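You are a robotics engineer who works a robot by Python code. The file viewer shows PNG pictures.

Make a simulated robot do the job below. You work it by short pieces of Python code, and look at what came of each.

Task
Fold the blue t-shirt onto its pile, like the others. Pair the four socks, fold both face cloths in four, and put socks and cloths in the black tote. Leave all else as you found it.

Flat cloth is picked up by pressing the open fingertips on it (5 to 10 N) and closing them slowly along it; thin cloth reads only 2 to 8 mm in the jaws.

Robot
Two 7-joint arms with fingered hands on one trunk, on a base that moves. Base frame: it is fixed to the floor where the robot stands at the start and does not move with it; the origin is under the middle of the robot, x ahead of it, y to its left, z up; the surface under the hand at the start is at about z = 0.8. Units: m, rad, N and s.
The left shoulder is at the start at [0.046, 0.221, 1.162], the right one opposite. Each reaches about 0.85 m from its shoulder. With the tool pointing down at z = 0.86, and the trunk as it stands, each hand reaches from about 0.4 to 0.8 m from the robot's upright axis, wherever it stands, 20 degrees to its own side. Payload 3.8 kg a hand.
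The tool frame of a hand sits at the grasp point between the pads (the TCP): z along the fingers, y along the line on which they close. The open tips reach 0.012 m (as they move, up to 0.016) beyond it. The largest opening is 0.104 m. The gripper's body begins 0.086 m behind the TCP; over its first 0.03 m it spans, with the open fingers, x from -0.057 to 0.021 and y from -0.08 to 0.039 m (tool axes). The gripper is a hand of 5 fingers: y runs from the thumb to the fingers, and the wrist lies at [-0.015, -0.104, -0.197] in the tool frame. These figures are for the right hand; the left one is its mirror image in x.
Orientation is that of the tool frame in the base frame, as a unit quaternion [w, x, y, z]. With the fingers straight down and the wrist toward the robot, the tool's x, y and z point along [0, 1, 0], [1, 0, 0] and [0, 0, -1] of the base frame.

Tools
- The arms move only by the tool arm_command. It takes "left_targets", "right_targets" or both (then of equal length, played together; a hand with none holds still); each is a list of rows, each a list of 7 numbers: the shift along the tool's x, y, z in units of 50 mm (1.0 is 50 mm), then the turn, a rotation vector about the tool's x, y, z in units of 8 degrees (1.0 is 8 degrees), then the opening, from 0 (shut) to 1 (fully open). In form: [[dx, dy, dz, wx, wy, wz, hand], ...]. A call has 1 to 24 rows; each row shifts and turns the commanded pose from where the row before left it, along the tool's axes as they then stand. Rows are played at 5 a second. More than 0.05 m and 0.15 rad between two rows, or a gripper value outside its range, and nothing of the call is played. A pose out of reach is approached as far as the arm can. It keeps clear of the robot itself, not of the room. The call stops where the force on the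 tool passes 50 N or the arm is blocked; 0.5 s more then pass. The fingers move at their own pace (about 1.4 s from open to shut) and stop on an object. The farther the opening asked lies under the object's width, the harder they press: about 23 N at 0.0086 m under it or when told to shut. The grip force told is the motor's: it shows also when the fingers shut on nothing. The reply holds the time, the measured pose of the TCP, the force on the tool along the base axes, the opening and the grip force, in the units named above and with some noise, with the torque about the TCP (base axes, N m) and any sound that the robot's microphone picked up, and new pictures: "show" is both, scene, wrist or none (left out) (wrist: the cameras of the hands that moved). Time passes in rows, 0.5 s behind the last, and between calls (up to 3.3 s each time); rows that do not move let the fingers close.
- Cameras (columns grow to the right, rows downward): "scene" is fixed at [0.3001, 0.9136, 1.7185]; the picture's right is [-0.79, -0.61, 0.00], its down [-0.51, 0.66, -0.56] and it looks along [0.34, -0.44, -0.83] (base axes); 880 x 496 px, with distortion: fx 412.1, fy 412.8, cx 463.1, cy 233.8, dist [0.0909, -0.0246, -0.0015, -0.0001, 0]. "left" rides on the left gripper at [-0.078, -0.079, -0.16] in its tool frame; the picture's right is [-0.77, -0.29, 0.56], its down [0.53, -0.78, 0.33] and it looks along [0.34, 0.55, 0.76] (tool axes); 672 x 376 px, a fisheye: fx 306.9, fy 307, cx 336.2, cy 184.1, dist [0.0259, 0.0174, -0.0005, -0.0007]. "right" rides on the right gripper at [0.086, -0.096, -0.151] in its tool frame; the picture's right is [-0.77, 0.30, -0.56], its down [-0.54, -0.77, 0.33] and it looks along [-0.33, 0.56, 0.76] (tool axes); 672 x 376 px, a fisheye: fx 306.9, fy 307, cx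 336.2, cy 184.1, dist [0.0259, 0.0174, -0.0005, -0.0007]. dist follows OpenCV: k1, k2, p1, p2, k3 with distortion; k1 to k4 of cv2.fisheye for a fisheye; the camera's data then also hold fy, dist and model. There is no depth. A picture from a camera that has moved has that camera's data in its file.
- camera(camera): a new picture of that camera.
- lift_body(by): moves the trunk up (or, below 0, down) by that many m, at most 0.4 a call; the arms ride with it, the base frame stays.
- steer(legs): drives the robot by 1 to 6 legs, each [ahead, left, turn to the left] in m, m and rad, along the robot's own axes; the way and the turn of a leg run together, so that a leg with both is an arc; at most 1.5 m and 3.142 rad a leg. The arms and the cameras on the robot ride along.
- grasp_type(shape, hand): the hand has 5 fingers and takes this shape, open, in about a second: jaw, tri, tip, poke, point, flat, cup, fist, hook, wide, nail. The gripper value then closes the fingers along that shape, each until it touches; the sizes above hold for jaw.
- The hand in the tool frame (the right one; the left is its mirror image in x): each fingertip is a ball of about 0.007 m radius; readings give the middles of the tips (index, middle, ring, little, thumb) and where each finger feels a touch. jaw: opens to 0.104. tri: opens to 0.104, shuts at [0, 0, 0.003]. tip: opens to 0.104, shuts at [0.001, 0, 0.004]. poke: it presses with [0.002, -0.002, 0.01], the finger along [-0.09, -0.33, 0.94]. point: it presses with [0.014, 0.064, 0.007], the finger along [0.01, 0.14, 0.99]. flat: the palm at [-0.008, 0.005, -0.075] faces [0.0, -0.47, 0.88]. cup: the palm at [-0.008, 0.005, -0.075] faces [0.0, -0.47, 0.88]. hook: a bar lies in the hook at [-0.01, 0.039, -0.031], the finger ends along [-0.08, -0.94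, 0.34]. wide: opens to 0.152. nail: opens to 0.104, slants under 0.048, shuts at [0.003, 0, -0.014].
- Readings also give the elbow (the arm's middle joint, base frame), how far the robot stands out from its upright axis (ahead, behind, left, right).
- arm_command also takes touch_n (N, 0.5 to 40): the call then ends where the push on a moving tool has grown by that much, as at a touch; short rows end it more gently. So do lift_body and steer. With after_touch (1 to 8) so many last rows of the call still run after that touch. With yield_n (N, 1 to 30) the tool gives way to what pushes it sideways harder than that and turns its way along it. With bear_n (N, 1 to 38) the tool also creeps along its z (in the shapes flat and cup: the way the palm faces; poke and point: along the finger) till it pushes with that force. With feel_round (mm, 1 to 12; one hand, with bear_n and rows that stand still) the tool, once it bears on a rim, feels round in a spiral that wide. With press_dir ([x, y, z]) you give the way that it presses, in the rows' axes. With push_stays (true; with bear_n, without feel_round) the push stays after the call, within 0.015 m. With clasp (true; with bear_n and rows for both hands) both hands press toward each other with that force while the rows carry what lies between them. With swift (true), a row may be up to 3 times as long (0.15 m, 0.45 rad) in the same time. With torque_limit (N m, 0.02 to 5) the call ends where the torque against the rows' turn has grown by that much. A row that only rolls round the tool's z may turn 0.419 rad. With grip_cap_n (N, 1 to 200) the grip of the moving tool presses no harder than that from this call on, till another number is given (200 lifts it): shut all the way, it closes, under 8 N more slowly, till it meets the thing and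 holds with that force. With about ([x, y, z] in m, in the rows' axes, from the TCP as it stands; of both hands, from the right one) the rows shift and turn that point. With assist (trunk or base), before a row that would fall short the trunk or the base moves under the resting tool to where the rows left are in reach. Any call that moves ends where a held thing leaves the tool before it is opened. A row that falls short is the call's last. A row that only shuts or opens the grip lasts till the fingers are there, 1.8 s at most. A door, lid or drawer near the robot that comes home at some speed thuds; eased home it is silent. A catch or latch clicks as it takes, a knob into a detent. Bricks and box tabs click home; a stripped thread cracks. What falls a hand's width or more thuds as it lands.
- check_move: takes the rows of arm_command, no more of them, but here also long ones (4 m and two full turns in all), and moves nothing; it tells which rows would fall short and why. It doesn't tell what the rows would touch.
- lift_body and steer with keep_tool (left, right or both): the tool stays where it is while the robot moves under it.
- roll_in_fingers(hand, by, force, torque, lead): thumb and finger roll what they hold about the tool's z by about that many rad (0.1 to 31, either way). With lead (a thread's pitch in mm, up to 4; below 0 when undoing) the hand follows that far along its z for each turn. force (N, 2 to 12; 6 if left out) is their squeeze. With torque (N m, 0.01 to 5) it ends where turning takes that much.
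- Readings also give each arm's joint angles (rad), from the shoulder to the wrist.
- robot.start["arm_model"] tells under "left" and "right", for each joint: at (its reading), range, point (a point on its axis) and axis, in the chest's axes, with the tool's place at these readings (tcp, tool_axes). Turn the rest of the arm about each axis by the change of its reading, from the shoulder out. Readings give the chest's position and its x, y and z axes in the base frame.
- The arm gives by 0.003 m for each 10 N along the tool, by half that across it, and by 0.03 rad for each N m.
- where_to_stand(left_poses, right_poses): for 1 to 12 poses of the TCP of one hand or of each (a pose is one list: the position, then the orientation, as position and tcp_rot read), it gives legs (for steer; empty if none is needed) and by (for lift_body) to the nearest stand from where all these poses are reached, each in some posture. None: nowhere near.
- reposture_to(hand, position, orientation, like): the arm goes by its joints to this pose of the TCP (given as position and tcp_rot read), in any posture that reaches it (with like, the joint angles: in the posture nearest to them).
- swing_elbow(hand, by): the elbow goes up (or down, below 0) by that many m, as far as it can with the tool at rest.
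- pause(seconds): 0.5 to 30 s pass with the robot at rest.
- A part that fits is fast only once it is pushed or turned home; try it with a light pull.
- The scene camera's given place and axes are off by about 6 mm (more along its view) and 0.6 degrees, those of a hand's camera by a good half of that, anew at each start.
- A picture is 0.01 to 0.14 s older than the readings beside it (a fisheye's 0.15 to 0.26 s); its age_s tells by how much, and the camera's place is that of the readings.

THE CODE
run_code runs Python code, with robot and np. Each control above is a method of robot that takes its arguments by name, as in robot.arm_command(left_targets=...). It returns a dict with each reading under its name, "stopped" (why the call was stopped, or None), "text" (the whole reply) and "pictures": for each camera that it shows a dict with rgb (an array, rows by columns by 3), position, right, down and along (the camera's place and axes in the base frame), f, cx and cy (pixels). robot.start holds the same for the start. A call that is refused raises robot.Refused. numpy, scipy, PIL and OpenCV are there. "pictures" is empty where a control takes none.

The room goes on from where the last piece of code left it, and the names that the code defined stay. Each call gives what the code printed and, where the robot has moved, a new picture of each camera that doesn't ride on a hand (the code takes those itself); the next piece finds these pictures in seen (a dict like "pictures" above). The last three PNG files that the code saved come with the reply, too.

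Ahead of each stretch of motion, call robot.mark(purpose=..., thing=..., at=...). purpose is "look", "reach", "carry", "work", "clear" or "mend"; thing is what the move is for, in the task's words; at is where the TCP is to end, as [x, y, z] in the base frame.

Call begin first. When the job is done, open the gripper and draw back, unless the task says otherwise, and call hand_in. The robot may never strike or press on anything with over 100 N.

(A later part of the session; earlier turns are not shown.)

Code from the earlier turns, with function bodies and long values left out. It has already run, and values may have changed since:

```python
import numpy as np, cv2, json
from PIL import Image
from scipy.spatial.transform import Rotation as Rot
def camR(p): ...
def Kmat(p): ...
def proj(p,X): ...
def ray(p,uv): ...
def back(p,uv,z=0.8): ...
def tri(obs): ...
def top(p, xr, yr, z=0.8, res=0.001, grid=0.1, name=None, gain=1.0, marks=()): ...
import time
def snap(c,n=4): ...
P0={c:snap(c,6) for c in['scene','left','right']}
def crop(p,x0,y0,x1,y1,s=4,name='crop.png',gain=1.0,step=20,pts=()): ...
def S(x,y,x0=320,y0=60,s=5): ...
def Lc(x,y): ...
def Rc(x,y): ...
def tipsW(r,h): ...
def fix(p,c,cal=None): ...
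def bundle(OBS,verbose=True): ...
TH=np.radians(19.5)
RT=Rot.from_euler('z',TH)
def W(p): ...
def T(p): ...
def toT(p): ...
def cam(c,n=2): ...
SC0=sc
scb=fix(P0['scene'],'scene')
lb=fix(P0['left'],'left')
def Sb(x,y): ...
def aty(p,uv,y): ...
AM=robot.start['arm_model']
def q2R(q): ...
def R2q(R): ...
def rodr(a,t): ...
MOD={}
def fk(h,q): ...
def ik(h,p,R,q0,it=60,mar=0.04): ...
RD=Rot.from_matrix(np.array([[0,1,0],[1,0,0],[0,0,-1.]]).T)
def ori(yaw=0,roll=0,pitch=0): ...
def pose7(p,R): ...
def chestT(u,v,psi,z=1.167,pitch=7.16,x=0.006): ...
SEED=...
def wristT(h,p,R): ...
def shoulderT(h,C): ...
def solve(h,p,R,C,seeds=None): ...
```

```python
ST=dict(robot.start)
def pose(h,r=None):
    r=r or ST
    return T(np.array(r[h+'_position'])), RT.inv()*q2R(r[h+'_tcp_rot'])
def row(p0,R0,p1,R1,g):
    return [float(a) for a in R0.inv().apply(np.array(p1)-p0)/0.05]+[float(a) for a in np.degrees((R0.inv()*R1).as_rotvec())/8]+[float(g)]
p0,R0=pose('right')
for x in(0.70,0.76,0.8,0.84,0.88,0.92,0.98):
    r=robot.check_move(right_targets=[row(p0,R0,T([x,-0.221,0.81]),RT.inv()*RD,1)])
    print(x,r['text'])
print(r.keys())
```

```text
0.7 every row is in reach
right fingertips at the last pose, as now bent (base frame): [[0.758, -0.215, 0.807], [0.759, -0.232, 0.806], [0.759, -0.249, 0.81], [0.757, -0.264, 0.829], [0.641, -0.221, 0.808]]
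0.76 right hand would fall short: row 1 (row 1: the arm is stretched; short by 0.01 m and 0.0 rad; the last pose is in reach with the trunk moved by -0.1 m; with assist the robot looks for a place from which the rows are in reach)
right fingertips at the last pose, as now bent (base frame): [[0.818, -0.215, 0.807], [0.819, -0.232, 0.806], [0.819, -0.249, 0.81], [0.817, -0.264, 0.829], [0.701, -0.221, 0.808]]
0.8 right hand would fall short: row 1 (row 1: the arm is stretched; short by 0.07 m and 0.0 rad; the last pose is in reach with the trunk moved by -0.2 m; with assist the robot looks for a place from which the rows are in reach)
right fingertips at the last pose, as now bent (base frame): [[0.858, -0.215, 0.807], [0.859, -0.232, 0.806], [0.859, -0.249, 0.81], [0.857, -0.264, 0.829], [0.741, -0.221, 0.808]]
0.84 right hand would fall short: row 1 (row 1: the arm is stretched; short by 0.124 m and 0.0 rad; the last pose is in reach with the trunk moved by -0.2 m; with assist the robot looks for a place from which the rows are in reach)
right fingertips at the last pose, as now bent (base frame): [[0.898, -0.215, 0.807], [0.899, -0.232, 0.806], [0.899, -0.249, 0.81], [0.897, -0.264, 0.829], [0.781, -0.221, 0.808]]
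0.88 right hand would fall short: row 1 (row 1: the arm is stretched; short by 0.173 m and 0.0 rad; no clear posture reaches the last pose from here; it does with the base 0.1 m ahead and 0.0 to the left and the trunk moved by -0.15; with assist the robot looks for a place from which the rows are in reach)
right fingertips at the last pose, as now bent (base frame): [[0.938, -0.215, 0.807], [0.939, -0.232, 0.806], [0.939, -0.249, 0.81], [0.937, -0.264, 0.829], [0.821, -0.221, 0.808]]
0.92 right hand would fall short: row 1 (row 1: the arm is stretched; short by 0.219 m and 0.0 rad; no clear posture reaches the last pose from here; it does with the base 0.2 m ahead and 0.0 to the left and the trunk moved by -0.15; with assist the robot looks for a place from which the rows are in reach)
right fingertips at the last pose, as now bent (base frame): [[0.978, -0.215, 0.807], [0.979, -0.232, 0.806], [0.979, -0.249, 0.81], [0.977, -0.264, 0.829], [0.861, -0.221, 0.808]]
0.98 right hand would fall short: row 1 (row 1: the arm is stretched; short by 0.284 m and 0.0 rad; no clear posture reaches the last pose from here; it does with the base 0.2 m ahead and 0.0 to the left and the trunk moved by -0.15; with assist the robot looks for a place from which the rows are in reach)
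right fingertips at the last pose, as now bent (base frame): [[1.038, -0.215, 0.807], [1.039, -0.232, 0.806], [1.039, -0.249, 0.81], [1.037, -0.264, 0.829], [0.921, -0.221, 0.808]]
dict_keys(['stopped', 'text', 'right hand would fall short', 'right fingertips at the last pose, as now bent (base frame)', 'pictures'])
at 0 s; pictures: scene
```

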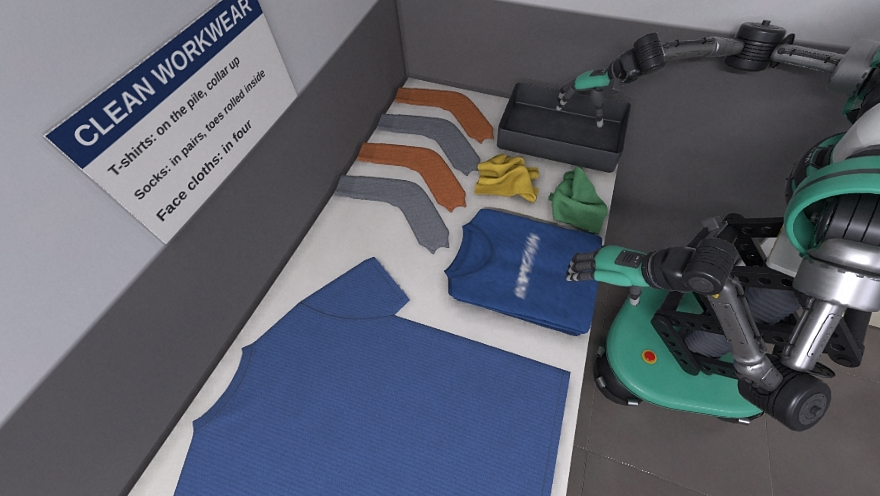

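```python
def info(h,p,R,C,seeds=None):
    q,e=solve(h,p,R,C,seeds); x,Rc,Ps,As=fk(h,q)
    m=MOD[h]; mar=np.minimum(q-m['lo'],m['hi']-q)
    return dict(q=q,e=e,d=np.linalg.norm(wristT(h,p,R)-shoulderT(h,C)),elb=C[0]+C[1]@Ps[3],wr=Ps[5],mar=mar.min())
def show(h,p,R,C,tag=''):
    i=info(h,p,R,C); print(tag,h,np.round(p,3),'e %.3f d %.3f'%(i['e'],i['d']),'q',i['q'].round(2),'elb',i['elb'].round(2),'wr_c',i['wr'].round(2))
for psi,u0 in((90,0.215),(75,0.19),(60,0.175)):
  for v0 in(0.55,0.65):
    C=chestT(u0,v0,psi); print('---',psi,u0,v0)
    show('right',[0.96,1.035,0.81],ori(25),C,'start'); show('left',[0.49,0.915,0.81],ori(10),C,'start')
    C=chestT(u0,v0-0.2,psi)
    show('right',[0.96,0.61,0.83],ori(-10,35),C,'end'); show('left',[0.49,0.73,0.83],ori(0,35),C,'end')
    show('right',[1.06,0.805,0.81],ori(15),C,'roll'); show('left',[0.49,0.805,0.81],ori(10),C,'roll')
fl=back(SC0,[(879,0),(879,250),(879,495),(700,495),(570,495),(868,326),(879,328),(868,300)],0.0); print(fl.round(2))
```

```text
--- 90 0.215 0.55
start right [0.96  1.035 0.81 ] e 0.000 d 0.600 q [ 0.73  0.83  0.16  0.74  0.22 -1.04  0.55] elb [0.66 0.73 1.02] wr_c [ 0.44 -0.66 -0.11]
start left [0.49  0.915 0.81 ] e 0.000 d 0.526 q [ 0.59 -0.36 -0.9   1.32  0.41 -1.29 -0.4 ] elb [0.12 0.73 0.93] wr_c [ 0.37 -0.17 -0.11]
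end right [0.96 0.61 0.83] e 0.000 d 0.452 q [-0.34  0.45  1.05  1.72  0.39 -0.98  1.19] elb [0.59 0.3  0.93] wr_c [ 0.17 -0.62 -0.16]
end left [0.49 0.73 0.83] e 0.000 d 0.484 q [ 0.32 -0.35 -0.99  1.56 -0.11 -1.1  -0.76] elb [0.12 0.46 0.9 ] wr_c [ 0.29 -0.17 -0.13]
roll right [1.06  0.805 0.81 ] e 0.037 d 0.661 q [ 0.96  0.93  0.04  0.37  0.21 -0.87  0.55] elb [0.67 0.54 1.07] wr_c [ 0.4  -0.71 -0.11]
roll left [0.49  0.805 0.81 ] e 0.000 d 0.585 q [ 0.98 -0.36 -0.97  0.9   0.8  -1.08 -0.48] elb [0.12 0.61 1.  ] wr_c [ 0.46 -0.17 -0.1 ]
--- 90 0.215 0.65
start right [0.96  1.035 0.81 ] e 0.000 d 0.542 q [ 0.1   0.89  0.51  1.23  0.42 -1.14  0.6 ] elb [0.67 0.72 0.99] wr_c [ 0.34 -0.66 -0.12]
start left [0.49  0.915 0.81 ] e 0.000 d 0.473 q [ 0.25 -0.36 -1.    1.61  0.15 -1.38 -0.37] elb [0.12 0.75 0.9 ] wr_c [ 0.27 -0.17 -0.13]
end right [0.96 0.61 0.83] e 0.000 d 0.438 q [-0.64  0.35  1.2   1.78  0.65 -0.85  1.1 ] elb [0.56 0.32 0.96] wr_c [ 0.07 -0.62 -0.18]
end left [0.49 0.73 0.83] e 0.000 d 0.445 q [-0.   -0.33 -1.13  1.75 -0.37 -1.13 -0.76] elb [0.11 0.47 0.9 ] wr_c [ 0.19 -0.17 -0.14]
roll right [1.06  0.805 0.81 ] e 0.000 d 0.612 q [ 0.56  1.03  0.29  0.58  0.39 -0.94  0.48] elb [0.69 0.58 1.04] wr_c [ 0.32 -0.75 -0.12]
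roll left [0.49  0.805 0.81 ] e 0.000 d 0.520 q [ 0.56 -0.36 -0.9   1.36  0.39 -1.3  -0.4 ] elb [0.12 0.62 0.93] wr_c [ 0.36 -0.17 -0.12]
--- 75 0.19 0.55
start right [0.96  1.035 0.81 ] e 0.028 d 0.653 q [ 1.18  0.54 -0.05  0.37  0.01 -0.87  0.49] elb [0.62 0.72 1.07] wr_c [ 0.57 -0.53 -0.08]
start left [0.49  0.915 0.81 ] e 0.000 d 0.499 q [ 0.48 -0.31 -0.66  1.48  0.24 -1.35 -0.4 ] elb [0.12 0.74 0.92] wr_c [ 0.41 -0.09 -0.11]
end right [0.96 0.61 0.83] e 0.000 d 0.487 q [ 0.08  0.54  0.68  1.54  0.26 -1.01  1.12] elb [0.58 0.31 0.92] wr_c [ 0.33 -0.58 -0.14]
end left [0.49 0.73 0.83] e 0.000 d 0.465 q [ 0.37 -0.23 -0.89  1.65 -0.17 -1.15 -0.59] elb [0.1  0.51 0.9 ] wr_c [ 0.33 -0.12 -0.13]
roll right [1.06  0.805 0.81 ] e 0.082 d 0.712 q [ 1.16  0.64 -0.    0.37 -0.01 -0.85  0.54] elb [0.64 0.5  1.07] wr_c [ 0.54 -0.58 -0.08]
roll left [0.49  0.805 0.81 ] e 0.000 d 0.551 q [ 0.72 -0.32 -0.52  1.16  0.37 -1.26 -0.53] elb [0.14 0.59 0.95] wr_c [ 0.5  -0.07 -0.1 ]
--- 75 0.19 0.65
start right [0.96  1.035 0.81 ] e 0.000 d 0.590 q [ 0.79  0.7   0.05  0.84  0.22 -1.06  0.46] elb [0.64 0.74 1.01] wr_c [ 0.5  -0.57 -0.1 ]
start left [0.49  0.915 0.81 ] e 0.000 d 0.455 q [ 0.22 -0.33 -0.83  1.7   0.04 -1.39 -0.3 ] elb [0.11 0.77 0.9 ] wr_c [ 0.31 -0.12 -0.12]
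end right [0.96 0.61 0.83] e 0.000 d 0.462 q [-0.21  0.52  0.9   1.67  0.48 -0.96  1.01] elb [0.56 0.33 0.93] wr_c [ 0.23 -0.61 -0.16]
end left [0.49 0.73 0.83] e 0.000 d 0.436 q [ 0.1  -0.28 -1.03  1.79 -0.43 -1.19 -0.55] elb [0.09 0.53 0.89] wr_c [ 0.24 -0.14 -0.14]
roll right [1.06  0.805 0.81 ] e 0.034 d 0.657 q [ 1.29  0.74 -0.07  0.1   0.1  -0.73  0.41] elb [0.66 0.59 1.1 ] wr_c [ 0.49 -0.64 -0.09]
roll left [0.49  0.805 0.81 ] e 0.000 d 0.494 q [ 0.45 -0.31 -0.68  1.5   0.22 -1.35 -0.39] elb [0.12 0.63 0.91] wr_c [ 0.4  -0.1  -0.11]
--- 60 0.175 0.55
start right [0.96  1.035 0.81 ] e 0.080 d 0.711 q [ 1.26  0.29 -0.24  0.37  0.01 -0.85  0.54] elb [0.59 0.67 1.07] wr_c [ 0.64 -0.37 -0.07]
start left [0.49  0.915 0.81 ] e 0.000 d 0.461 q [ 0.41 -0.18 -0.5   1.67  0.19 -1.39 -0.33] elb [0.12 0.76 0.9 ] wr_c [ 0.43 -0.   -0.11]
end right [0.96 0.61 0.83] e 0.000 d 0.531 q [ 0.51  0.45  0.32  1.29  0.13 -0.96  1.05] elb [0.57 0.32 0.93] wr_c [ 0.48 -0.49 -0.13]
end left [0.49 0.73 0.83] e 0.000 d 0.432 q [ 0.34 -0.09 -0.75  1.8  -0.23 -1.22 -0.48] elb [0.09 0.55 0.88] wr_c [ 0.36 -0.04 -0.12]
roll right [1.06  0.805 0.81 ] e 0.131 d 0.767 q [ 1.26  0.38 -0.19  0.37 -0.04 -0.84  0.6 ] elb [0.61 0.45 1.07] wr_c [ 0.62 -0.43 -0.06]
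roll left [0.49  0.805 0.81 ] e 0.000 d 0.508 q [ 0.61 -0.14 -0.36  1.43  0.33 -1.34 -0.45] elb [0.13 0.61 0.92] wr_c [ 0.51  0.04 -0.1 ]
--- 60 0.175 0.65
start right [0.96  1.035 0.81 ] e 0.021 d 0.645 q [ 1.23  0.39 -0.18  0.37  0.09 -0.86  0.41] elb [0.61 0.75 1.06] wr_c [ 0.62 -0.43 -0.08]
start left [0.49  0.915 0.81 ] e 0.000 d 0.424 q [ 0.2  -0.23 -0.69  1.84 -0.   -1.41 -0.21] elb [0.1  0.8  0.88] wr_c [ 0.34 -0.05 -0.12]
end right [0.96 0.61 0.83] e 0.000 d 0.497 q [ 0.23  0.54  0.5   1.49  0.35 -0.98  0.96] elb [0.55 0.34 0.92] wr_c [ 0.39 -0.54 -0.14]
end left [0.49 0.73 0.83] e 0.000 d 0.414 q [ 0.14 -0.18 -0.92  1.88 -0.49 -1.26 -0.41] elb [0.08 0.58 0.88] wr_c [ 0.27 -0.09 -0.13]
roll right [1.06  0.805 0.81 ] e 0.078 d 0.708 q [ 1.22  0.48 -0.13  0.37  0.04 -0.84  0.48] elb [0.62 0.53 1.07] wr_c [ 0.6  -0.48 -0.07]
roll left [0.49  0.805 0.81 ] e 0.000 d 0.456 q [ 0.38 -0.19 -0.52  1.69  0.17 -1.4  -0.31] elb [0.11 0.65 0.89] wr_c [ 0.42 -0.01 -0.11]
[[-1.3  -3.25  0.  ]
 [-0.9  -0.86  0.  ]
 [-0.7   0.23  0.  ]
 [-0.15  0.42  0.  ]
 [ 0.27  0.57  0.  ]
 [-0.79 -0.43  0.  ]
 [-0.82 -0.43  0.  ]
 [-0.81 -0.56  0.  ]]
at 0 s; pictures: none, as the robot has not moved
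```

```python
def baseT(r=None):
    r=r or ST; x,y,hd=r['robot x, y, heading']; p=T([x,y,0]); return p[0],p[1],np.degrees(hd-TH)
def rel(p,R,st):
    u,v,psi=baseT(); Rz=Rot.from_euler('z',psi-st[2],degrees=True)
    return np.array([u,v,0])+Rz.apply(np.array(p)-[st[0],st[1],0]),Rz*R
def chk(st,**hands):
    kw={}
    for h,ws in hands.items():
        p0,R0=pose(h); rows=[]
        for p,R in ws:
            p1,R1=rel(p,R,st) if st is not None else (np.array(p,float),R)
            rows.append(row(p0,R0,p1,R1,1)); p0,R0=p1,R1
        kw[h+'_targets']=rows
    try: t=robot.check_move(**kw)['text']
    except Exception as e: t='REFUSED '+str(e)
    return '\n'.join(l for l in t.split('\n') if 'fingertips' not in l)
t=time.time()
for st in[(0.215,0.55,90),(0.215,0.62,90),(0.19,0.62,78)]:
    print('==',st)
    for yl in(-20,10,40):
        print(yl,chk(st,right=[([0.96,1.035,0.95],ori(25)),([0.96,1.035,0.81],ori(25))],left=[([0.49,0.915,0.95],ori(yl)),([0.49,0.915,0.81],ori(yl))]))
print(time.time()-t)
```

```text
== (0.215, 0.55, 90)
-20 left hand would fall short: row 1, 2 (row 1: joint 4 at its end (1 is at the shoulder); short by 0.625 m and 1.658 rad; another posture of the arm reaches the last pose; with assist the robot looks for a place from which the rows are in reach)
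10 left hand would fall short: row 1, 2 (row 1: joint 4 at its end (1 is at the shoulder); short by 0.641 m and 1.239 rad; another posture of the arm reaches the last pose; with assist the robot looks for a place from which the rows are in reach)
40 left hand would fall short: row 1, 2 (row 1: joint 4 at its end (1 is at the shoulder); short by 0.652 m and 0.785 rad; another posture of the arm reaches the last pose; with assist the robot looks for a place from which the rows are in reach)
== (0.215, 0.62, 90)
-20 left hand would fall short: row 1, 2 (row 1: joint 4 at its end (1 is at the shoulder); short by 0.64 m and 1.693 rad; another posture of the arm reaches the last pose; with assist the robot looks for a place from which the rows are in reach)
10 left hand would fall short: row 1, 2 (row 1: joint 4 at its end (1 is at the shoulder); short by 0.65 m and 1.257 rad; another posture of the arm reaches the last pose; with assist the robot looks for a place from which the rows are in reach)
40 left hand would fall short: row 1, 2 (row 1: joint 4 at its end (1 is at the shoulder); short by 0.657 m and 0.785 rad; another posture of the arm reaches the last pose; with assist the robot looks for a place from which the rows are in reach)
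== (0.19, 0.62, 78)
-20 left hand would fall short: row 1, 2 (row 1: joint 4 at its end (1 is at the shoulder); short by 0.59 m and 1.484 rad; another posture of the arm reaches the last pose; with assist the robot looks for a place from which the rows are in reach)
10 left hand would fall short: row 1, 2 (row 1: joint 4 at its end (1 is at the shoulder); short by 0.604 m and 1.047 rad; another posture of the arm reaches the last pose; with assist the robot looks for a place from which the rows are in reach)
40 left hand would fall short: row 1, 2 (row 1: joint 4 at its end (1 is at the shoulder); short by 0.611 m and 0.593 rad; another posture of the arm reaches the last pose; with assist the robot looks for a place from which the rows are in reach)
5.646400213241577
at 0 s; pictures: scene
```

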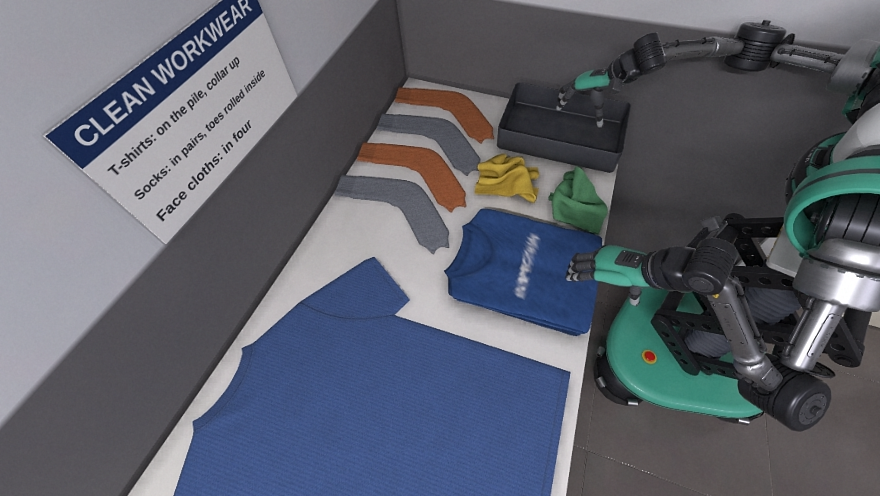

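```python
def rob(st,x,y,z,yaw=0,roll=0,pitch=0):
    Rz=Rot.from_euler('z',st[2],degrees=True)
    return np.array([st[0],st[1],0])+Rz.apply([x,y,z]),ori(st[2]+yaw,roll,pitch)
for st in[(0.215,0.55,90),(0.215,0.62,90),(0.19,0.62,78)]:
    print('==',st)
    for yl in(-20,10,40):
        Rw=[rob(st,0.58,-0.2,1.0,-10),rob(st,0.55,-0.4,1.0,-30),([0.96,1.035,0.95],ori(25)),([0.96,1.035,0.81],ori(25))]
        Lw=[rob(st,0.48,0.25,1.0,-15),rob(st,0.5,0.0,1.0,-40),([0.49,0.915,0.95],ori(yl)),([0.49,0.915,0.81],ori(yl))]
        print(yl,chk(st,right=Rw,left=Lw))
```

```text
== (0.215, 0.55, 90)
-20 every row is in reach
10 every row is in reach
40 every row is in reach
== (0.215, 0.62, 90)
-20 every row is in reach
10 every row is in reach
40 every row is in reach
== (0.19, 0.62, 78)
-20 every row is in reach
10 every row is in reach
40 every row is in reach
at 0 s; pictures: scene
```

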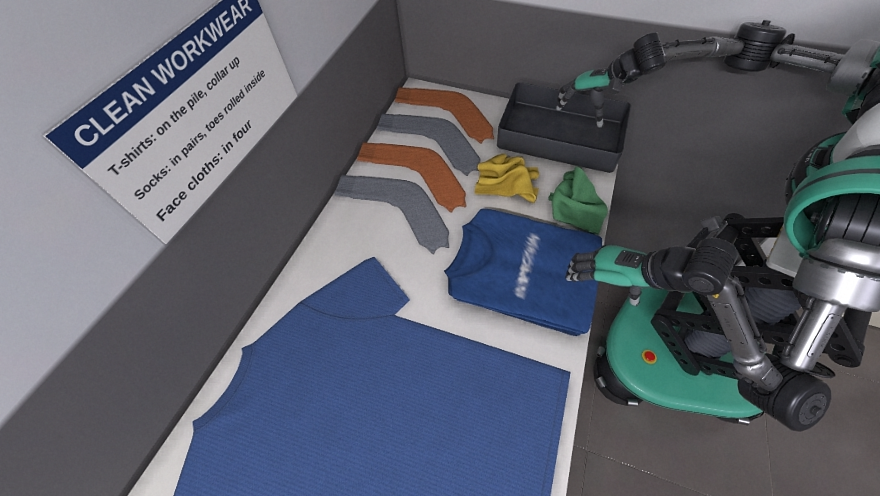

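```python
def pre(st): return [rob(st,0.58,-0.2,1.0,-10),rob(st,0.5,-0.45,1.0,-30)],[rob(st,0.48,0.25,1.0,-15),rob(st,0.5,0.0,1.0,-40)]
for v0 in(0.35,0.42,0.48,0.53):
    st=(0.215,v0,90); Rw,Lw=pre(st); print('==',st)
    print('start',chk(st,right=Rw+[([0.96,1.035,0.81],ori(30))],left=Lw+[([0.49,0.915,0.81],ori(20))]))
    print('end',chk(st,right=Rw+[([0.96,0.8,1.0],ori(10,30)),([0.96,0.61,0.83],ori(-5,35))],left=Lw+[([0.49,0.82,0.92],ori(10,30)),([0.49,0.73,0.83],ori(0,35))]))
    print('roll',chk(st,right=Rw+[([1.05,0.8,0.81],ori(15)),([1.05,0.75,1.07],ori(10,30))],left=Lw+[([0.49,0.8,0.81],ori(10)),([0.49,0.75,1.07],ori(10,30))]))
```

```text
== (0.215, 0.35, 90)
start left hand would fall short: row 3 (row 3: joint 2 at its end (1 is at the shoulder); short by 0.036 m and 0.052 rad; the last pose is in reach with the trunk moved by -0.2 m; with assist the robot looks for a place from which the rows are in reach)
right hand would fall short: row 3 (row 3: the arm is stretched; short by 0.124 m and 0.175 rad; no clear posture reaches the last pose from here; it does with the base 0.071 m ahead and -0.071 to the left and the trunk moved by -0.15; with assist the robot looks for a place from which the rows are in reach)
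end every row is in reach
roll right hand would fall short: row 3, 4 (row 3: the arm is stretched; short by 0.029 m and 0.052 rad; another posture of the arm reaches the last pose; with assist the robot looks for a place from which the rows are in reach)
== (0.215, 0.42, 90)
start right hand would fall short: row 3 (row 3: the arm is stretched; short by 0.07 m and 0.105 rad; the last pose is in reach with the trunk moved by -0.15 m; with assist the robot looks for a place from which the rows are in reach)
end every row is in reach
roll every row is in reach
== (0.215, 0.48, 90)
start right hand would fall short: row 3 (row 3: the arm is stretched; short by 0.021 m and 0.035 rad; the last pose is in reach with the trunk moved by -0.05 m; with assist the robot looks for a place from which the rows are in reach)
end every row is in reach
roll every row is in reach
== (0.215, 0.53, 90)
start every row is in reach
end left hand would fall short: row 4 (row 4: the arm would meet the robot's body; short by 0.068 m and 0.105 rad; the last pose is in reach with the trunk moved by 0.05 m; with assist the robot looks for a place from which the rows are in reach)
roll left hand would fall short: row 4 (row 4: the arm would meet the other arm; short by 0.121 m and 0.244 rad; the last pose is in reach with the trunk moved by 0.2 m; with assist the robot looks for a place from which the rows are in reach)
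at 0 s; pictures: scene
```

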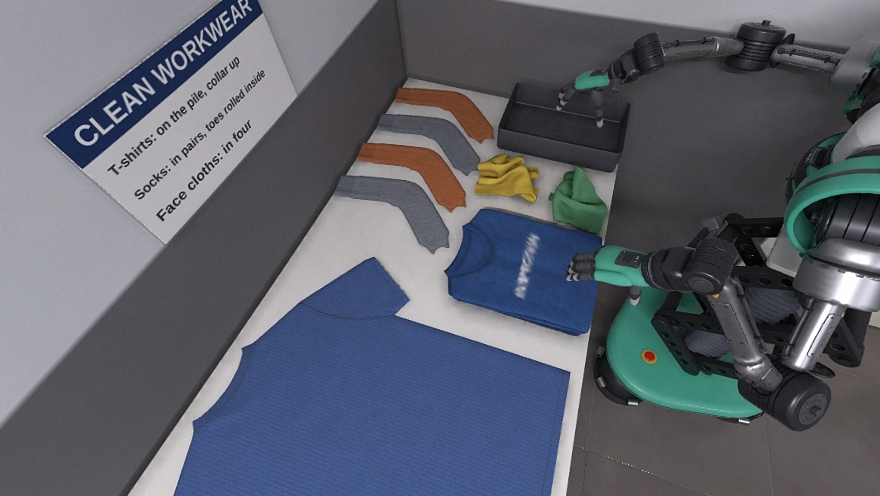

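```python
from scipy.interpolate import PchipInterpolator
from scipy.spatial.transform import Slerp
LOG=[]
def upd(r,quiet=False):
    global ST
    ST={**ST,**{k:v for k,v in r.items() if k!='pictures'}}
    LOG.append({k:v for k,v in r.items() if k!='pictures'})
    if not quiet: rep(r)
    return r
def rep(r=None):
    if r is not None:
        if r.get('stopped'): print('STOPPED:',r['stopped'])
        known=('stopped','text','pictures','time_s','trunk travel left (down, up)','robot x, y, heading','stands out','chest position','chest axes')
        for k,v in r.items():
            if k not in known and not any(k==h+'_'+s for h in('left','right') for s in('position','tcp_rot','force','moment','width','grip_force','shape','fingertips','joint angles','elbow')): print('  ',k,':',v)
    for h in('left','right'):
        p,R=pose(h); y=R.apply([0,1,0]); z=R.apply([0,0,1])
        print(h[0].upper(),p.round(4),'yaw %.0f z'%np.degrees(np.arctan2(y[1],y[0])),z.round(2),'w %.4f g %.1f F'%(ST[h+'_width'],ST[h+'_grip_force']),T(ST[h+'_force']).round(1),'elb',T(ST[h+'_elbow']).round(2))
    print('base',np.round(baseT(),3),'chest z',ST['chest position'][2],'t',ST.get('time_s'))
def mark(purpose,thing,at): robot.mark(purpose=purpose,thing=thing,at=[float(a) for a in W(at)])
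def leg(a,b):
    """constant-twist leg from stand a to stand b (u,v,psi deg)"""
    th=np.radians(b[2]-a[2]); d=Rot.from_euler('z',-a[2],degrees=True).apply([b[0]-a[0],b[1]-a[1],0])[:2]
    if abs(th)>1e-6:
        V=np.array([[np.sin(th),-(1-np.cos(th))],[1-np.cos(th),np.sin(th)]])/th; d=np.linalg.solve(V,d)
    return [float(d[0]),float(d[1]),float(th)]
def arcpts(a,l,n=10):
    out=[]
    for t in np.linspace(0,1,n+1)[1:]:
        th=l[2]*t; V=np.eye(2) if abs(th)<1e-6 else np.array([[np.sin(th),-(1-np.cos(th))],[1-np.cos(th),np.sin(th)]])/th
        d=Rot.from_euler('z',a[2],degrees=True).apply(list(V@np.array(l[:2])*t)+[0])
        out.append((a[0]+d[0],a[1]+d[1],a[2]+np.degrees(th)))
    return np.array(out)
def clearance(st):
    pts=np.array([[0.17,0.15,0],[0.17,-0.15,0],[-0.32,0.16,0],[-0.32,-0.16,0]])
    return 0.424-(st[0]+Rot.from_euler('z',st[2],degrees=True).apply(pts)[:,0].max())
def drive(*stands,**kw):
    a=baseT(); legs=[]
    for b in stands: legs.append(leg(a,b)); a=b
    return upd(robot.steer(legs=legs,**kw))
a=baseT(); b=(0.09,0.30,55); l=leg(a,b); print(l,[round(clearance(s),2) for s in arcpts(a,l)])
mark('reach','blue t-shirt',rob(b,0.596,0.028,0.99)[0])
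t=time.time(); r=drive(b); print(time.time()-t)
PL=cam('left'); PR=cam('right')
def big(p,name,gain=1.0,s=2): Image.fromarray(np.clip(cv2.resize(p['rgb'],None,fx=s,fy=s,interpolation=cv2.INTER_CUBIC)*float(gain),0,255).astype(np.uint8)).save(name)
big(PL,'left.png'); big(PR,'right.png',1.3)
```

```text
[0.18708618415167597, 0.2729511644299009, 1.3032702927357755] [np.float64(0.2), np.float64(0.19), np.float64(0.18), np.float64(0.15), np.float64(0.12), np.float64(0.1), np.float64(0.09), np.float64(0.09), np.float64(0.1), np.float64(0.11)]
   cut short : leg 1
L [-0.1184  0.7961  1.0083] yaw 57 z [-0.  0. -1.] w 0.1037 g 0.1 F [-0.1  0.3  0. ] elb [-0.27  0.51  0.96]
R [0.3895 0.8017 0.9891] yaw 56 z [ 0.  0. -1.] w 0.1037 g 0.1 F [ 0.1  0.1 -0.3] elb [0.49 0.42 1.12]
base [ 0.09   0.29  56.703] chest z 1.1671 t 3.8
5.518293142318726
at 4 s; pictures: scene, left.png, right.png
```

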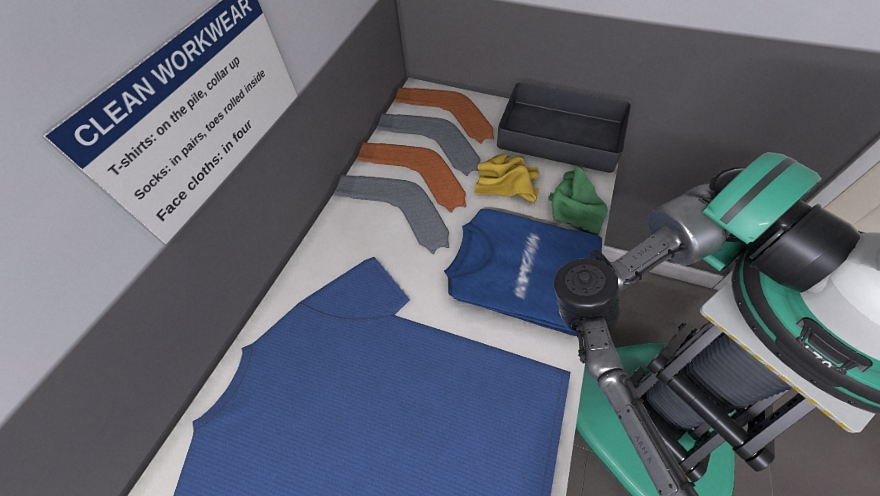

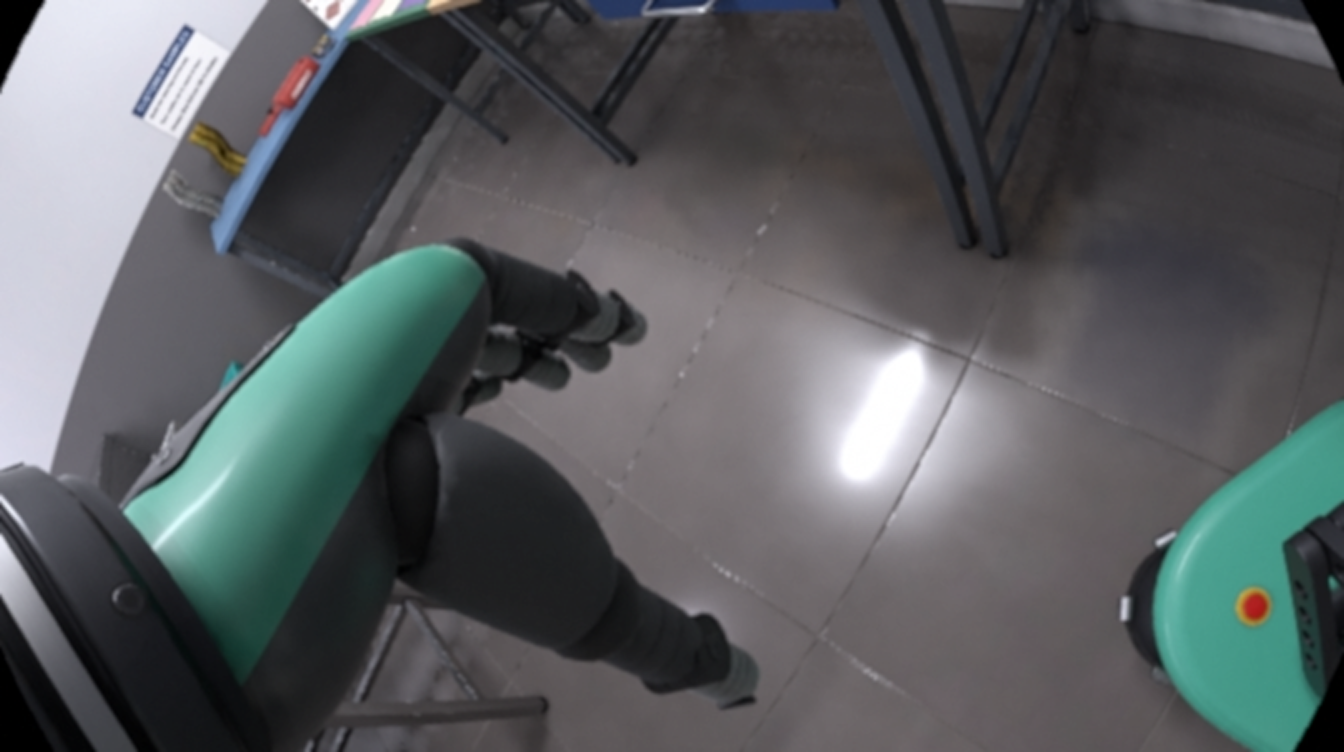

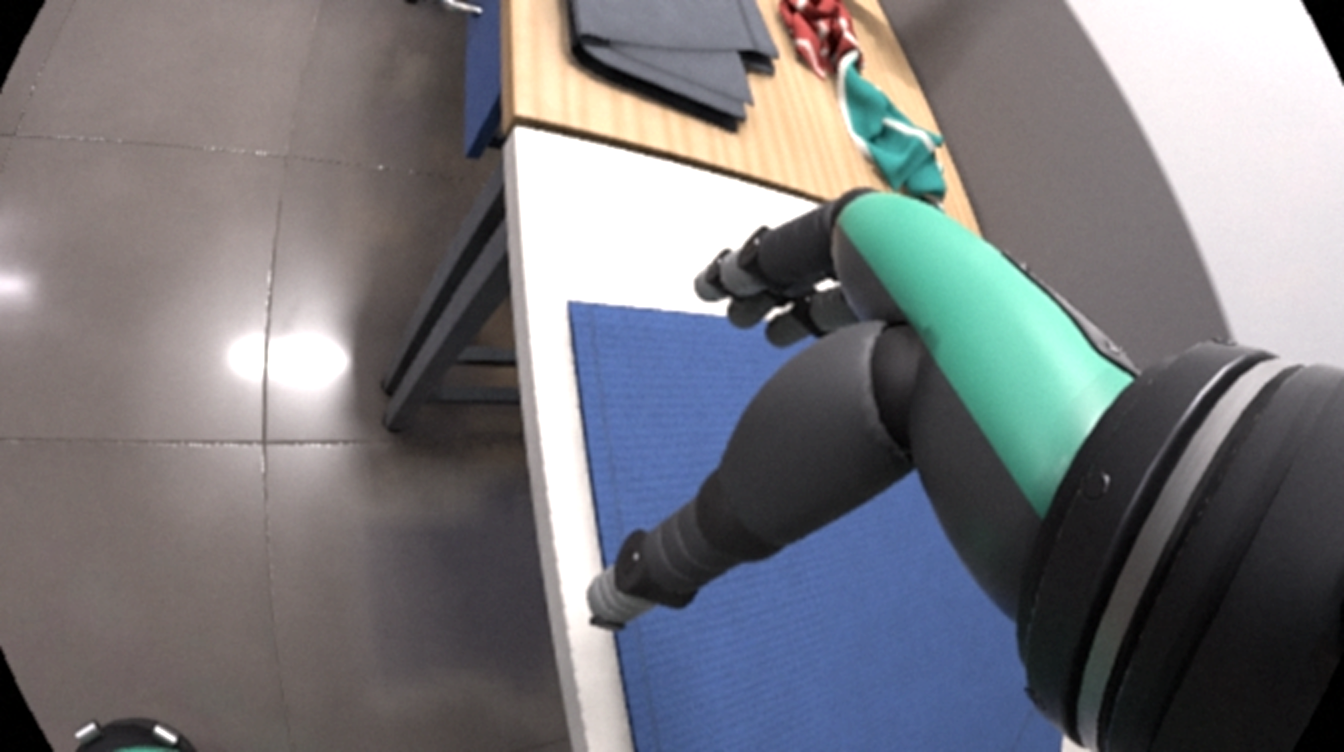

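```python
print(r['text'])
print('hemL',back(PR,(284.3,150.3),0.804),'table corner',back(PR,(256,63),0.8),back(PR,(263,170),0.8),back(PR,(316,375),0.8))
print('leg',back(PR,(196,213),0.0),back(PL,(499,126),0.0))
sc=cam('scene',3)
crop(sc,560,230,880,496,4,'a.png',1.6)
st=baseT()
# linkage outline test: draw boxes in robot frame
im=crop(sc,560,230,880,496,4,None,1.6)
for x,z,col in((0.15,0.75,(255,0,0)),(0.15,0.46,(255,255,0)),(0.07,0.9,(0,0,255))):
    for y in np.arange(-0.15,0.151,0.05):
        q=(proj(sc,rob(st,x,y,z)[0])-[560,230]+.5)*4; cv2.circle(im,(int(q[0]),int(q[1])),5,col,-1)
Image.fromarray(im).save('a.png')
```

```text
time_s: 3.8
left_position: [-0.3774, 0.7109, 1.0083]
left_tcp_rot: [-0.002, 0.119, 0.993, 0.001]
left_force: [-0.2, 0.2, 0.0]
left_moment: [-0.03, -0.02, -0.01]
left_width: 0.1037
left_grip_force: 0.1
left_shape: jaw
left_fingertips: [[-0.0054, 0.058, 0.0024], [0.0108, 0.0585, 0.0043], [0.0282, 0.0602, -0.0005], [0.0432, 0.0566, -0.0191], [-0.0007, -0.0594, 0.0023]]
left_joint angles: [-0.199, 0.689, 1.052, 2.347, 1.168, -1.808, -0.035]
left_elbow: [-0.4298, 0.394, 0.96]
right_position: [0.0996, 0.8857, 0.9891]
right_tcp_rot: [0.0, 0.122, 0.993, 0.001]
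right_force: [0.1, 0.1, -0.3]
right_moment: [0.01, 0.01, 0.0]
right_width: 0.1037
right_grip_force: 0.1
right_shape: jaw
right_fingertips: [[0.0064, 0.0583, 0.0035], [-0.0114, 0.0588, 0.0042], [-0.0281, 0.0585, 0.0], [-0.0432, 0.0572, -0.0188], [-0.0004, -0.0583, 0.0016]]
right_joint angles: [1.501, 0.25, -1.253, 1.45, 0.761, -1.52, 1.094]
right_elbow: [0.323, 0.5599, 1.1151]
trunk travel left (down, up): [-0.239, 0.217]
robot x, y, heading: [-0.0123, 0.3034, 1.33]
stands out: [0.67, 0.39, 0.51, 0.34]
chest position: [-0.0124, 0.3059, 1.1671]
chest axes: [[0.2339, 0.9643, -0.1243], [-0.9718, 0.2358, 0.0001], [0.0294, 0.1208, 0.9922]]
cut short: leg 1
hemL [0.45297666 0.93221934 0.804     ] table corner [0.4228233 1.0793694 0.8      ] [0.42071622 0.90367568 0.8       ] [0.44970822 0.63984967 0.8       ]
leg [0.47353809 1.04720226 0.        ] [0.46292443 1.0534844  0.        ]
at 4 s; pictures: a.png
```

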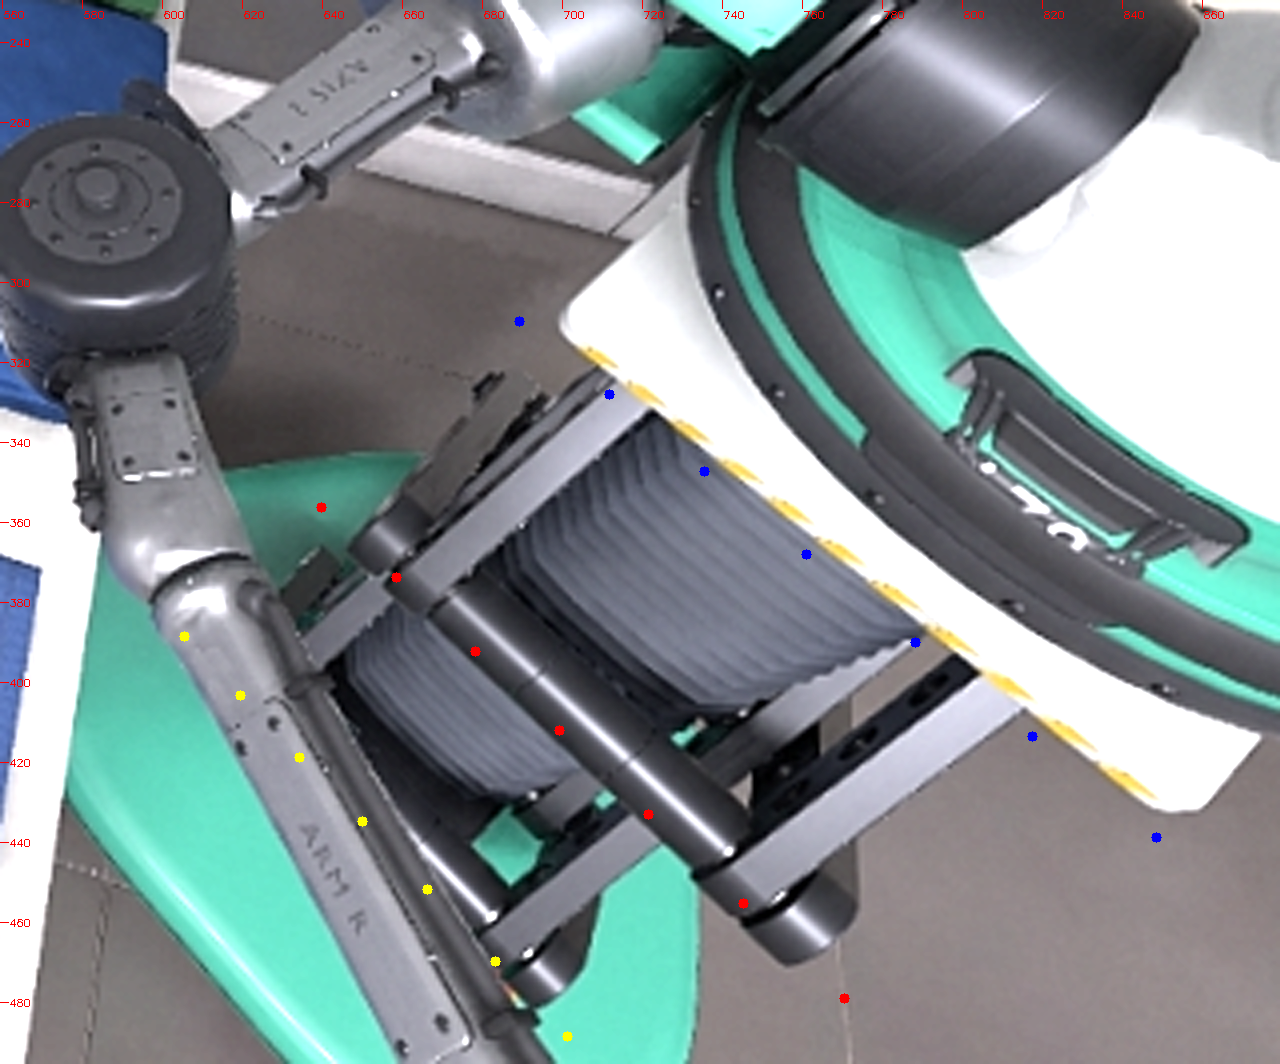

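```python
a=baseT(); b=(0.232,0.50,89); l=leg(a,b); print(l,[round(float(clearance(s)),3) for s in arcpts(a,l)])
mark('reach','blue t-shirt',rob(b,0.596,0.028,0.99)[0])
r=drive(b); print(r['stands out'])
```

```text
[0.24576833472297113, -0.07509373342324516, 0.5636822384138475] [0.1, 0.086, 0.074, 0.063, 0.055, 0.048, 0.043, 0.04, 0.038, 0.038]
L [-0.2201  0.8138  1.0075] yaw 90 z [-0.  0. -1.] w 0.1037 g 0.0 F [-0.7 -0.2 -0.4] elb [-0.2   0.49  0.96]
R [0.2034 1.0942 0.9878] yaw 89 z [ 0. -0. -1.] w 0.1037 g 0.1 F [-0.1  0.3 -0.6] elb [0.5  0.83 1.12]
base [ 0.229  0.5   89.534] chest z 1.1671 t 6.2
[0.67, 0.36, 0.51, 0.34]
at 6 s; pictures: scene
```

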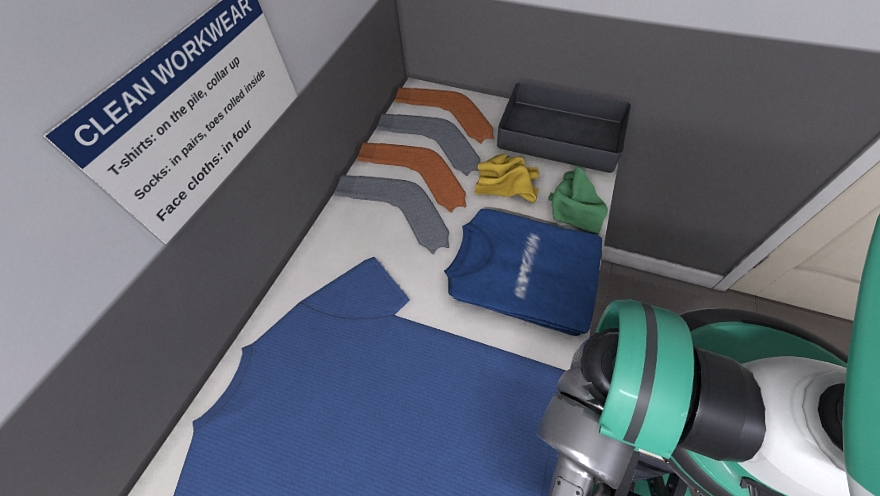

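```python
GR={'left':1.0,'right':1.0}
def traj(keys,step=0.04,ang=0.135,gstep=0.2,ease=True,start=None):
    """keys: {hand:[(p,R,g),...]} in the table frame; returns dense poses per hand"""
    hs=list(keys); K={}
    for h in hs:
        p0,R0=(start or {}).get(h) or pose(h); K[h]=[(p0,R0,GR[h])]+[(np.array(k[0],float),k[1],k[2]) for k in keys[h]]
    n=len(K[hs[0]])
    seg=[max(max(np.linalg.norm(K[h][i+1][0]-K[h][i][0])/step,(K[h][i][1].inv()*K[h][i+1][1]).magnitude()/ang,abs(K[h][i+1][2]-K[h][i][2])/gstep) for h in hs)+1e-3 for i in range(n-1)]
    s=np.r_[0,np.cumsum(seg)]; ss=np.linspace(0,s[-1],400); F={}
    for h in hs:
        F[h]=(PchipInterpolator(s,np.array([k[0] for k in K[h]])),Slerp(s,Rot.concatenate([k[1] for k in K[h]])),lambda x,h=h:np.interp(x,s,[k[2] for k in K[h]]))
    c=np.zeros(399)
    for h in hs:
        Pp=F[h][0](ss); Rr=F[h][1](ss)
        c=np.maximum.reduce([c,np.linalg.norm(np.diff(Pp,axis=0),axis=1)/step,(Rr[:-1].inv()*Rr[1:]).magnitude()/ang,np.abs(np.diff(F[h][2](ss)))/gstep])
    c=np.r_[0,np.cumsum(c+1e-9)]; tot=c[-1]
    m=int(np.ceil(tot-1e-6)) if not(ease and tot>2.5) else int(np.ceil(tot+1.0))
    m=max(m,1); w=np.ones(m)
    if ease and tot>2.5: w[0]=w[-1]=0.5
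    at=np.clip(np.interp(np.cumsum(w)/w.sum()*tot,c,ss),0,s[-1])
    return {h:[K[h][0]]+[(F[h][0](a),F[h][1](a),float(np.clip(F[h][2](a),0,1))) for a in at] for h in hs}
def rows_of(tr): return {h:[row(v[i][0],v[i][1],v[i+1][0],v[i+1][1],v[i+1][2]) for i in range(len(v)-1)] for h,v in tr.items()}
def check(keys,**kw):
    tr=traj(keys,**kw); n=len(next(iter(tr.values())))-1
    if n>24:
        idx=np.unique(np.round(np.linspace(0,n,25)).astype(int)); tr={h:[v[i] for i in idx] for h,v in tr.items()}
    t=robot.check_move(**{h+'_targets':r for h,r in rows_of(tr).items()})['text']
    return n,'\n'.join(l for l in t.split('\n') if 'fingertips' not in l)
def go(keys,step=0.04,ang=0.135,gstep=0.2,ease=True,hold=0,force=False,quiet=False,**kw):
    if not force:
        n,t=check(keys,step=step,ang=ang,gstep=gstep,ease=ease)
        if 'every row' not in t: print('NOT MOVED:',n,t); return None
    R=rows_of(traj(keys,step,ang,gstep,ease))
    for h in R: R[h]+=[[0,0,0,0,0,0,R[h][-1][6]]]*hold
    n=len(next(iter(R.values()))); nc=int(np.ceil(n/24)); per=int(np.ceil(n/nc))
    for i in range(0,n,per):
        r=robot.arm_command(**{h+'_targets':v[i:i+per] for h,v in R.items()},**kw)
        for h in R: GR[h]=R[h][i:i+per][-1][6]
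        upd(r,quiet=quiet or (i+per<n and not r.get('stopped')))
        if r.get('stopped'): break
    return r
st=baseT()
pR=np.array([0.953,1.029,0.81]); pL=np.array([0.497,0.912,0.81]); up=np.array([0,0,1.])
keys=dict(right=[([0.45,1.10,0.99],ori(70),0.9),([0.72,1.08,0.96],ori(50),0.7),(pR+up*0.065,ori(34),0.5)],
          left=[([-0.03,0.97,1.0],ori(68),0.9),([0.26,0.98,0.97],ori(35),0.7),(pL+up*0.065,ori(5),0.5)])
print(check(keys,step=0.048))
k2={h:v+[((pR if h=='right' else pL),v[-1][1],0.5)] for h,v in keys.items()}
k2['right']+=[([0.953,0.83,1.0],ori(15,25),0),([0.953,0.613,0.835],ori(-5,35),0)]
k2['left']+=[([0.497,0.825,0.89],ori(5,25),0),([0.497,0.73,0.83],ori(0,35),0)]
print(check(k2,step=0.048))
```

```text
(19, 'every row is in reach')
(32, "left hand would fall short: row 23, 24 (row 23: the arm would meet the robot's body; short by 0.012 m and 0.017 rad; the last pose is in reach with the trunk moved by 0.05 m; with assist the robot looks for a place from which the rows are in reach)")
at 6 s; pictures: scene
```

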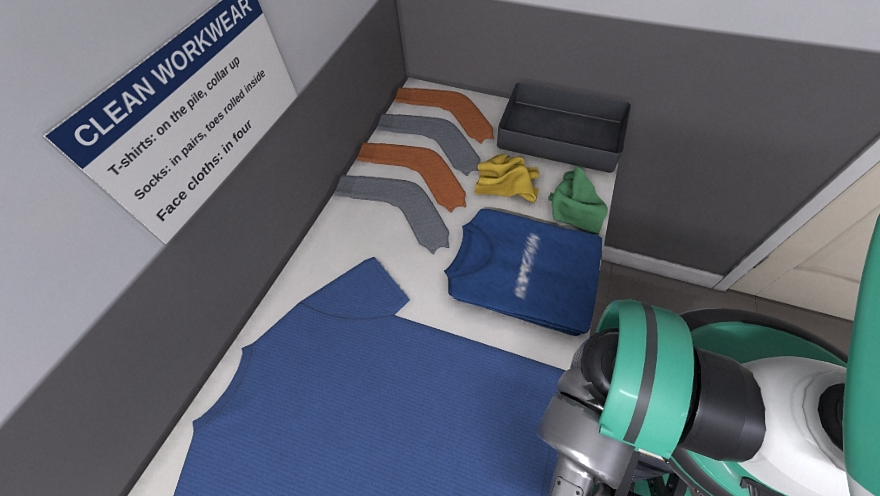

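```python
mark('reach','blue t-shirt',pR)
t=time.time(); r=go(keys,step=0.048); print(time.time()-t)
PL=cam('left'); PR=cam('right')
def tips(h): return T(tipsW(ST,h))
def over(p,pts,name,gain=1.0,s=2):
    im=np.clip(cv2.resize(p['rgb'],None,fx=s,fy=s,interpolation=cv2.INTER_CUBIC)*float(gain),0,255).astype(np.uint8)
    for X in pts:
        q=(proj(p,X)+.5)*s; cv2.circle(im,(int(q[0]),int(q[1])),4,(255,0,255),-1)
    Image.fromarray(im).save(name)
def foot(h,z=0.804): t=tips(h).copy(); t[:,2]=z; return list(t)
over(PL,foot('left'),'left.png'); over(PR,foot('right'),'right.png',1.2)
print(ST['left_fingertips'],ST['right_fingertips'])
```

```text
left joints allow a turn about the tool's z of : [0.698, -1.396]
   right joints allow a turn about the tool's z of : [0.524, -0.524]
L [0.4966 0.9097 0.8757] yaw 5 z [ 0.  0. -1.] w 0.0525 g 0.1 F [ 0.1 -1.2  1. ] elb [0.08 0.8  1.05]
R [0.9538 1.0275 0.8761] yaw 34 z [ 0.    0.01 -1.  ] w 0.0520 g 0.0 F [-0.5 -0.1 -0.1] elb [0.71 0.67 1.11]
base [ 0.229  0.499 89.534] chest z 1.1665 t 11.4
9.032352924346924
[[-0.006, 0.0331, 0.0055], [0.0116, 0.0331, 0.0048], [0.0269, 0.0336, 0.0001], [0.0411, 0.0355, -0.0121], [-0.0001, -0.0342, 0.0025]] [[0.0064, 0.0335, 0.0038], [-0.0106, 0.0335, 0.0036], [-0.0271, 0.0344, -0.0005], [-0.0413, 0.0358, -0.0122], [0.0003, -0.0343, 0.0026]]
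at 11 s; pictures: scene, left.png, right.png
```

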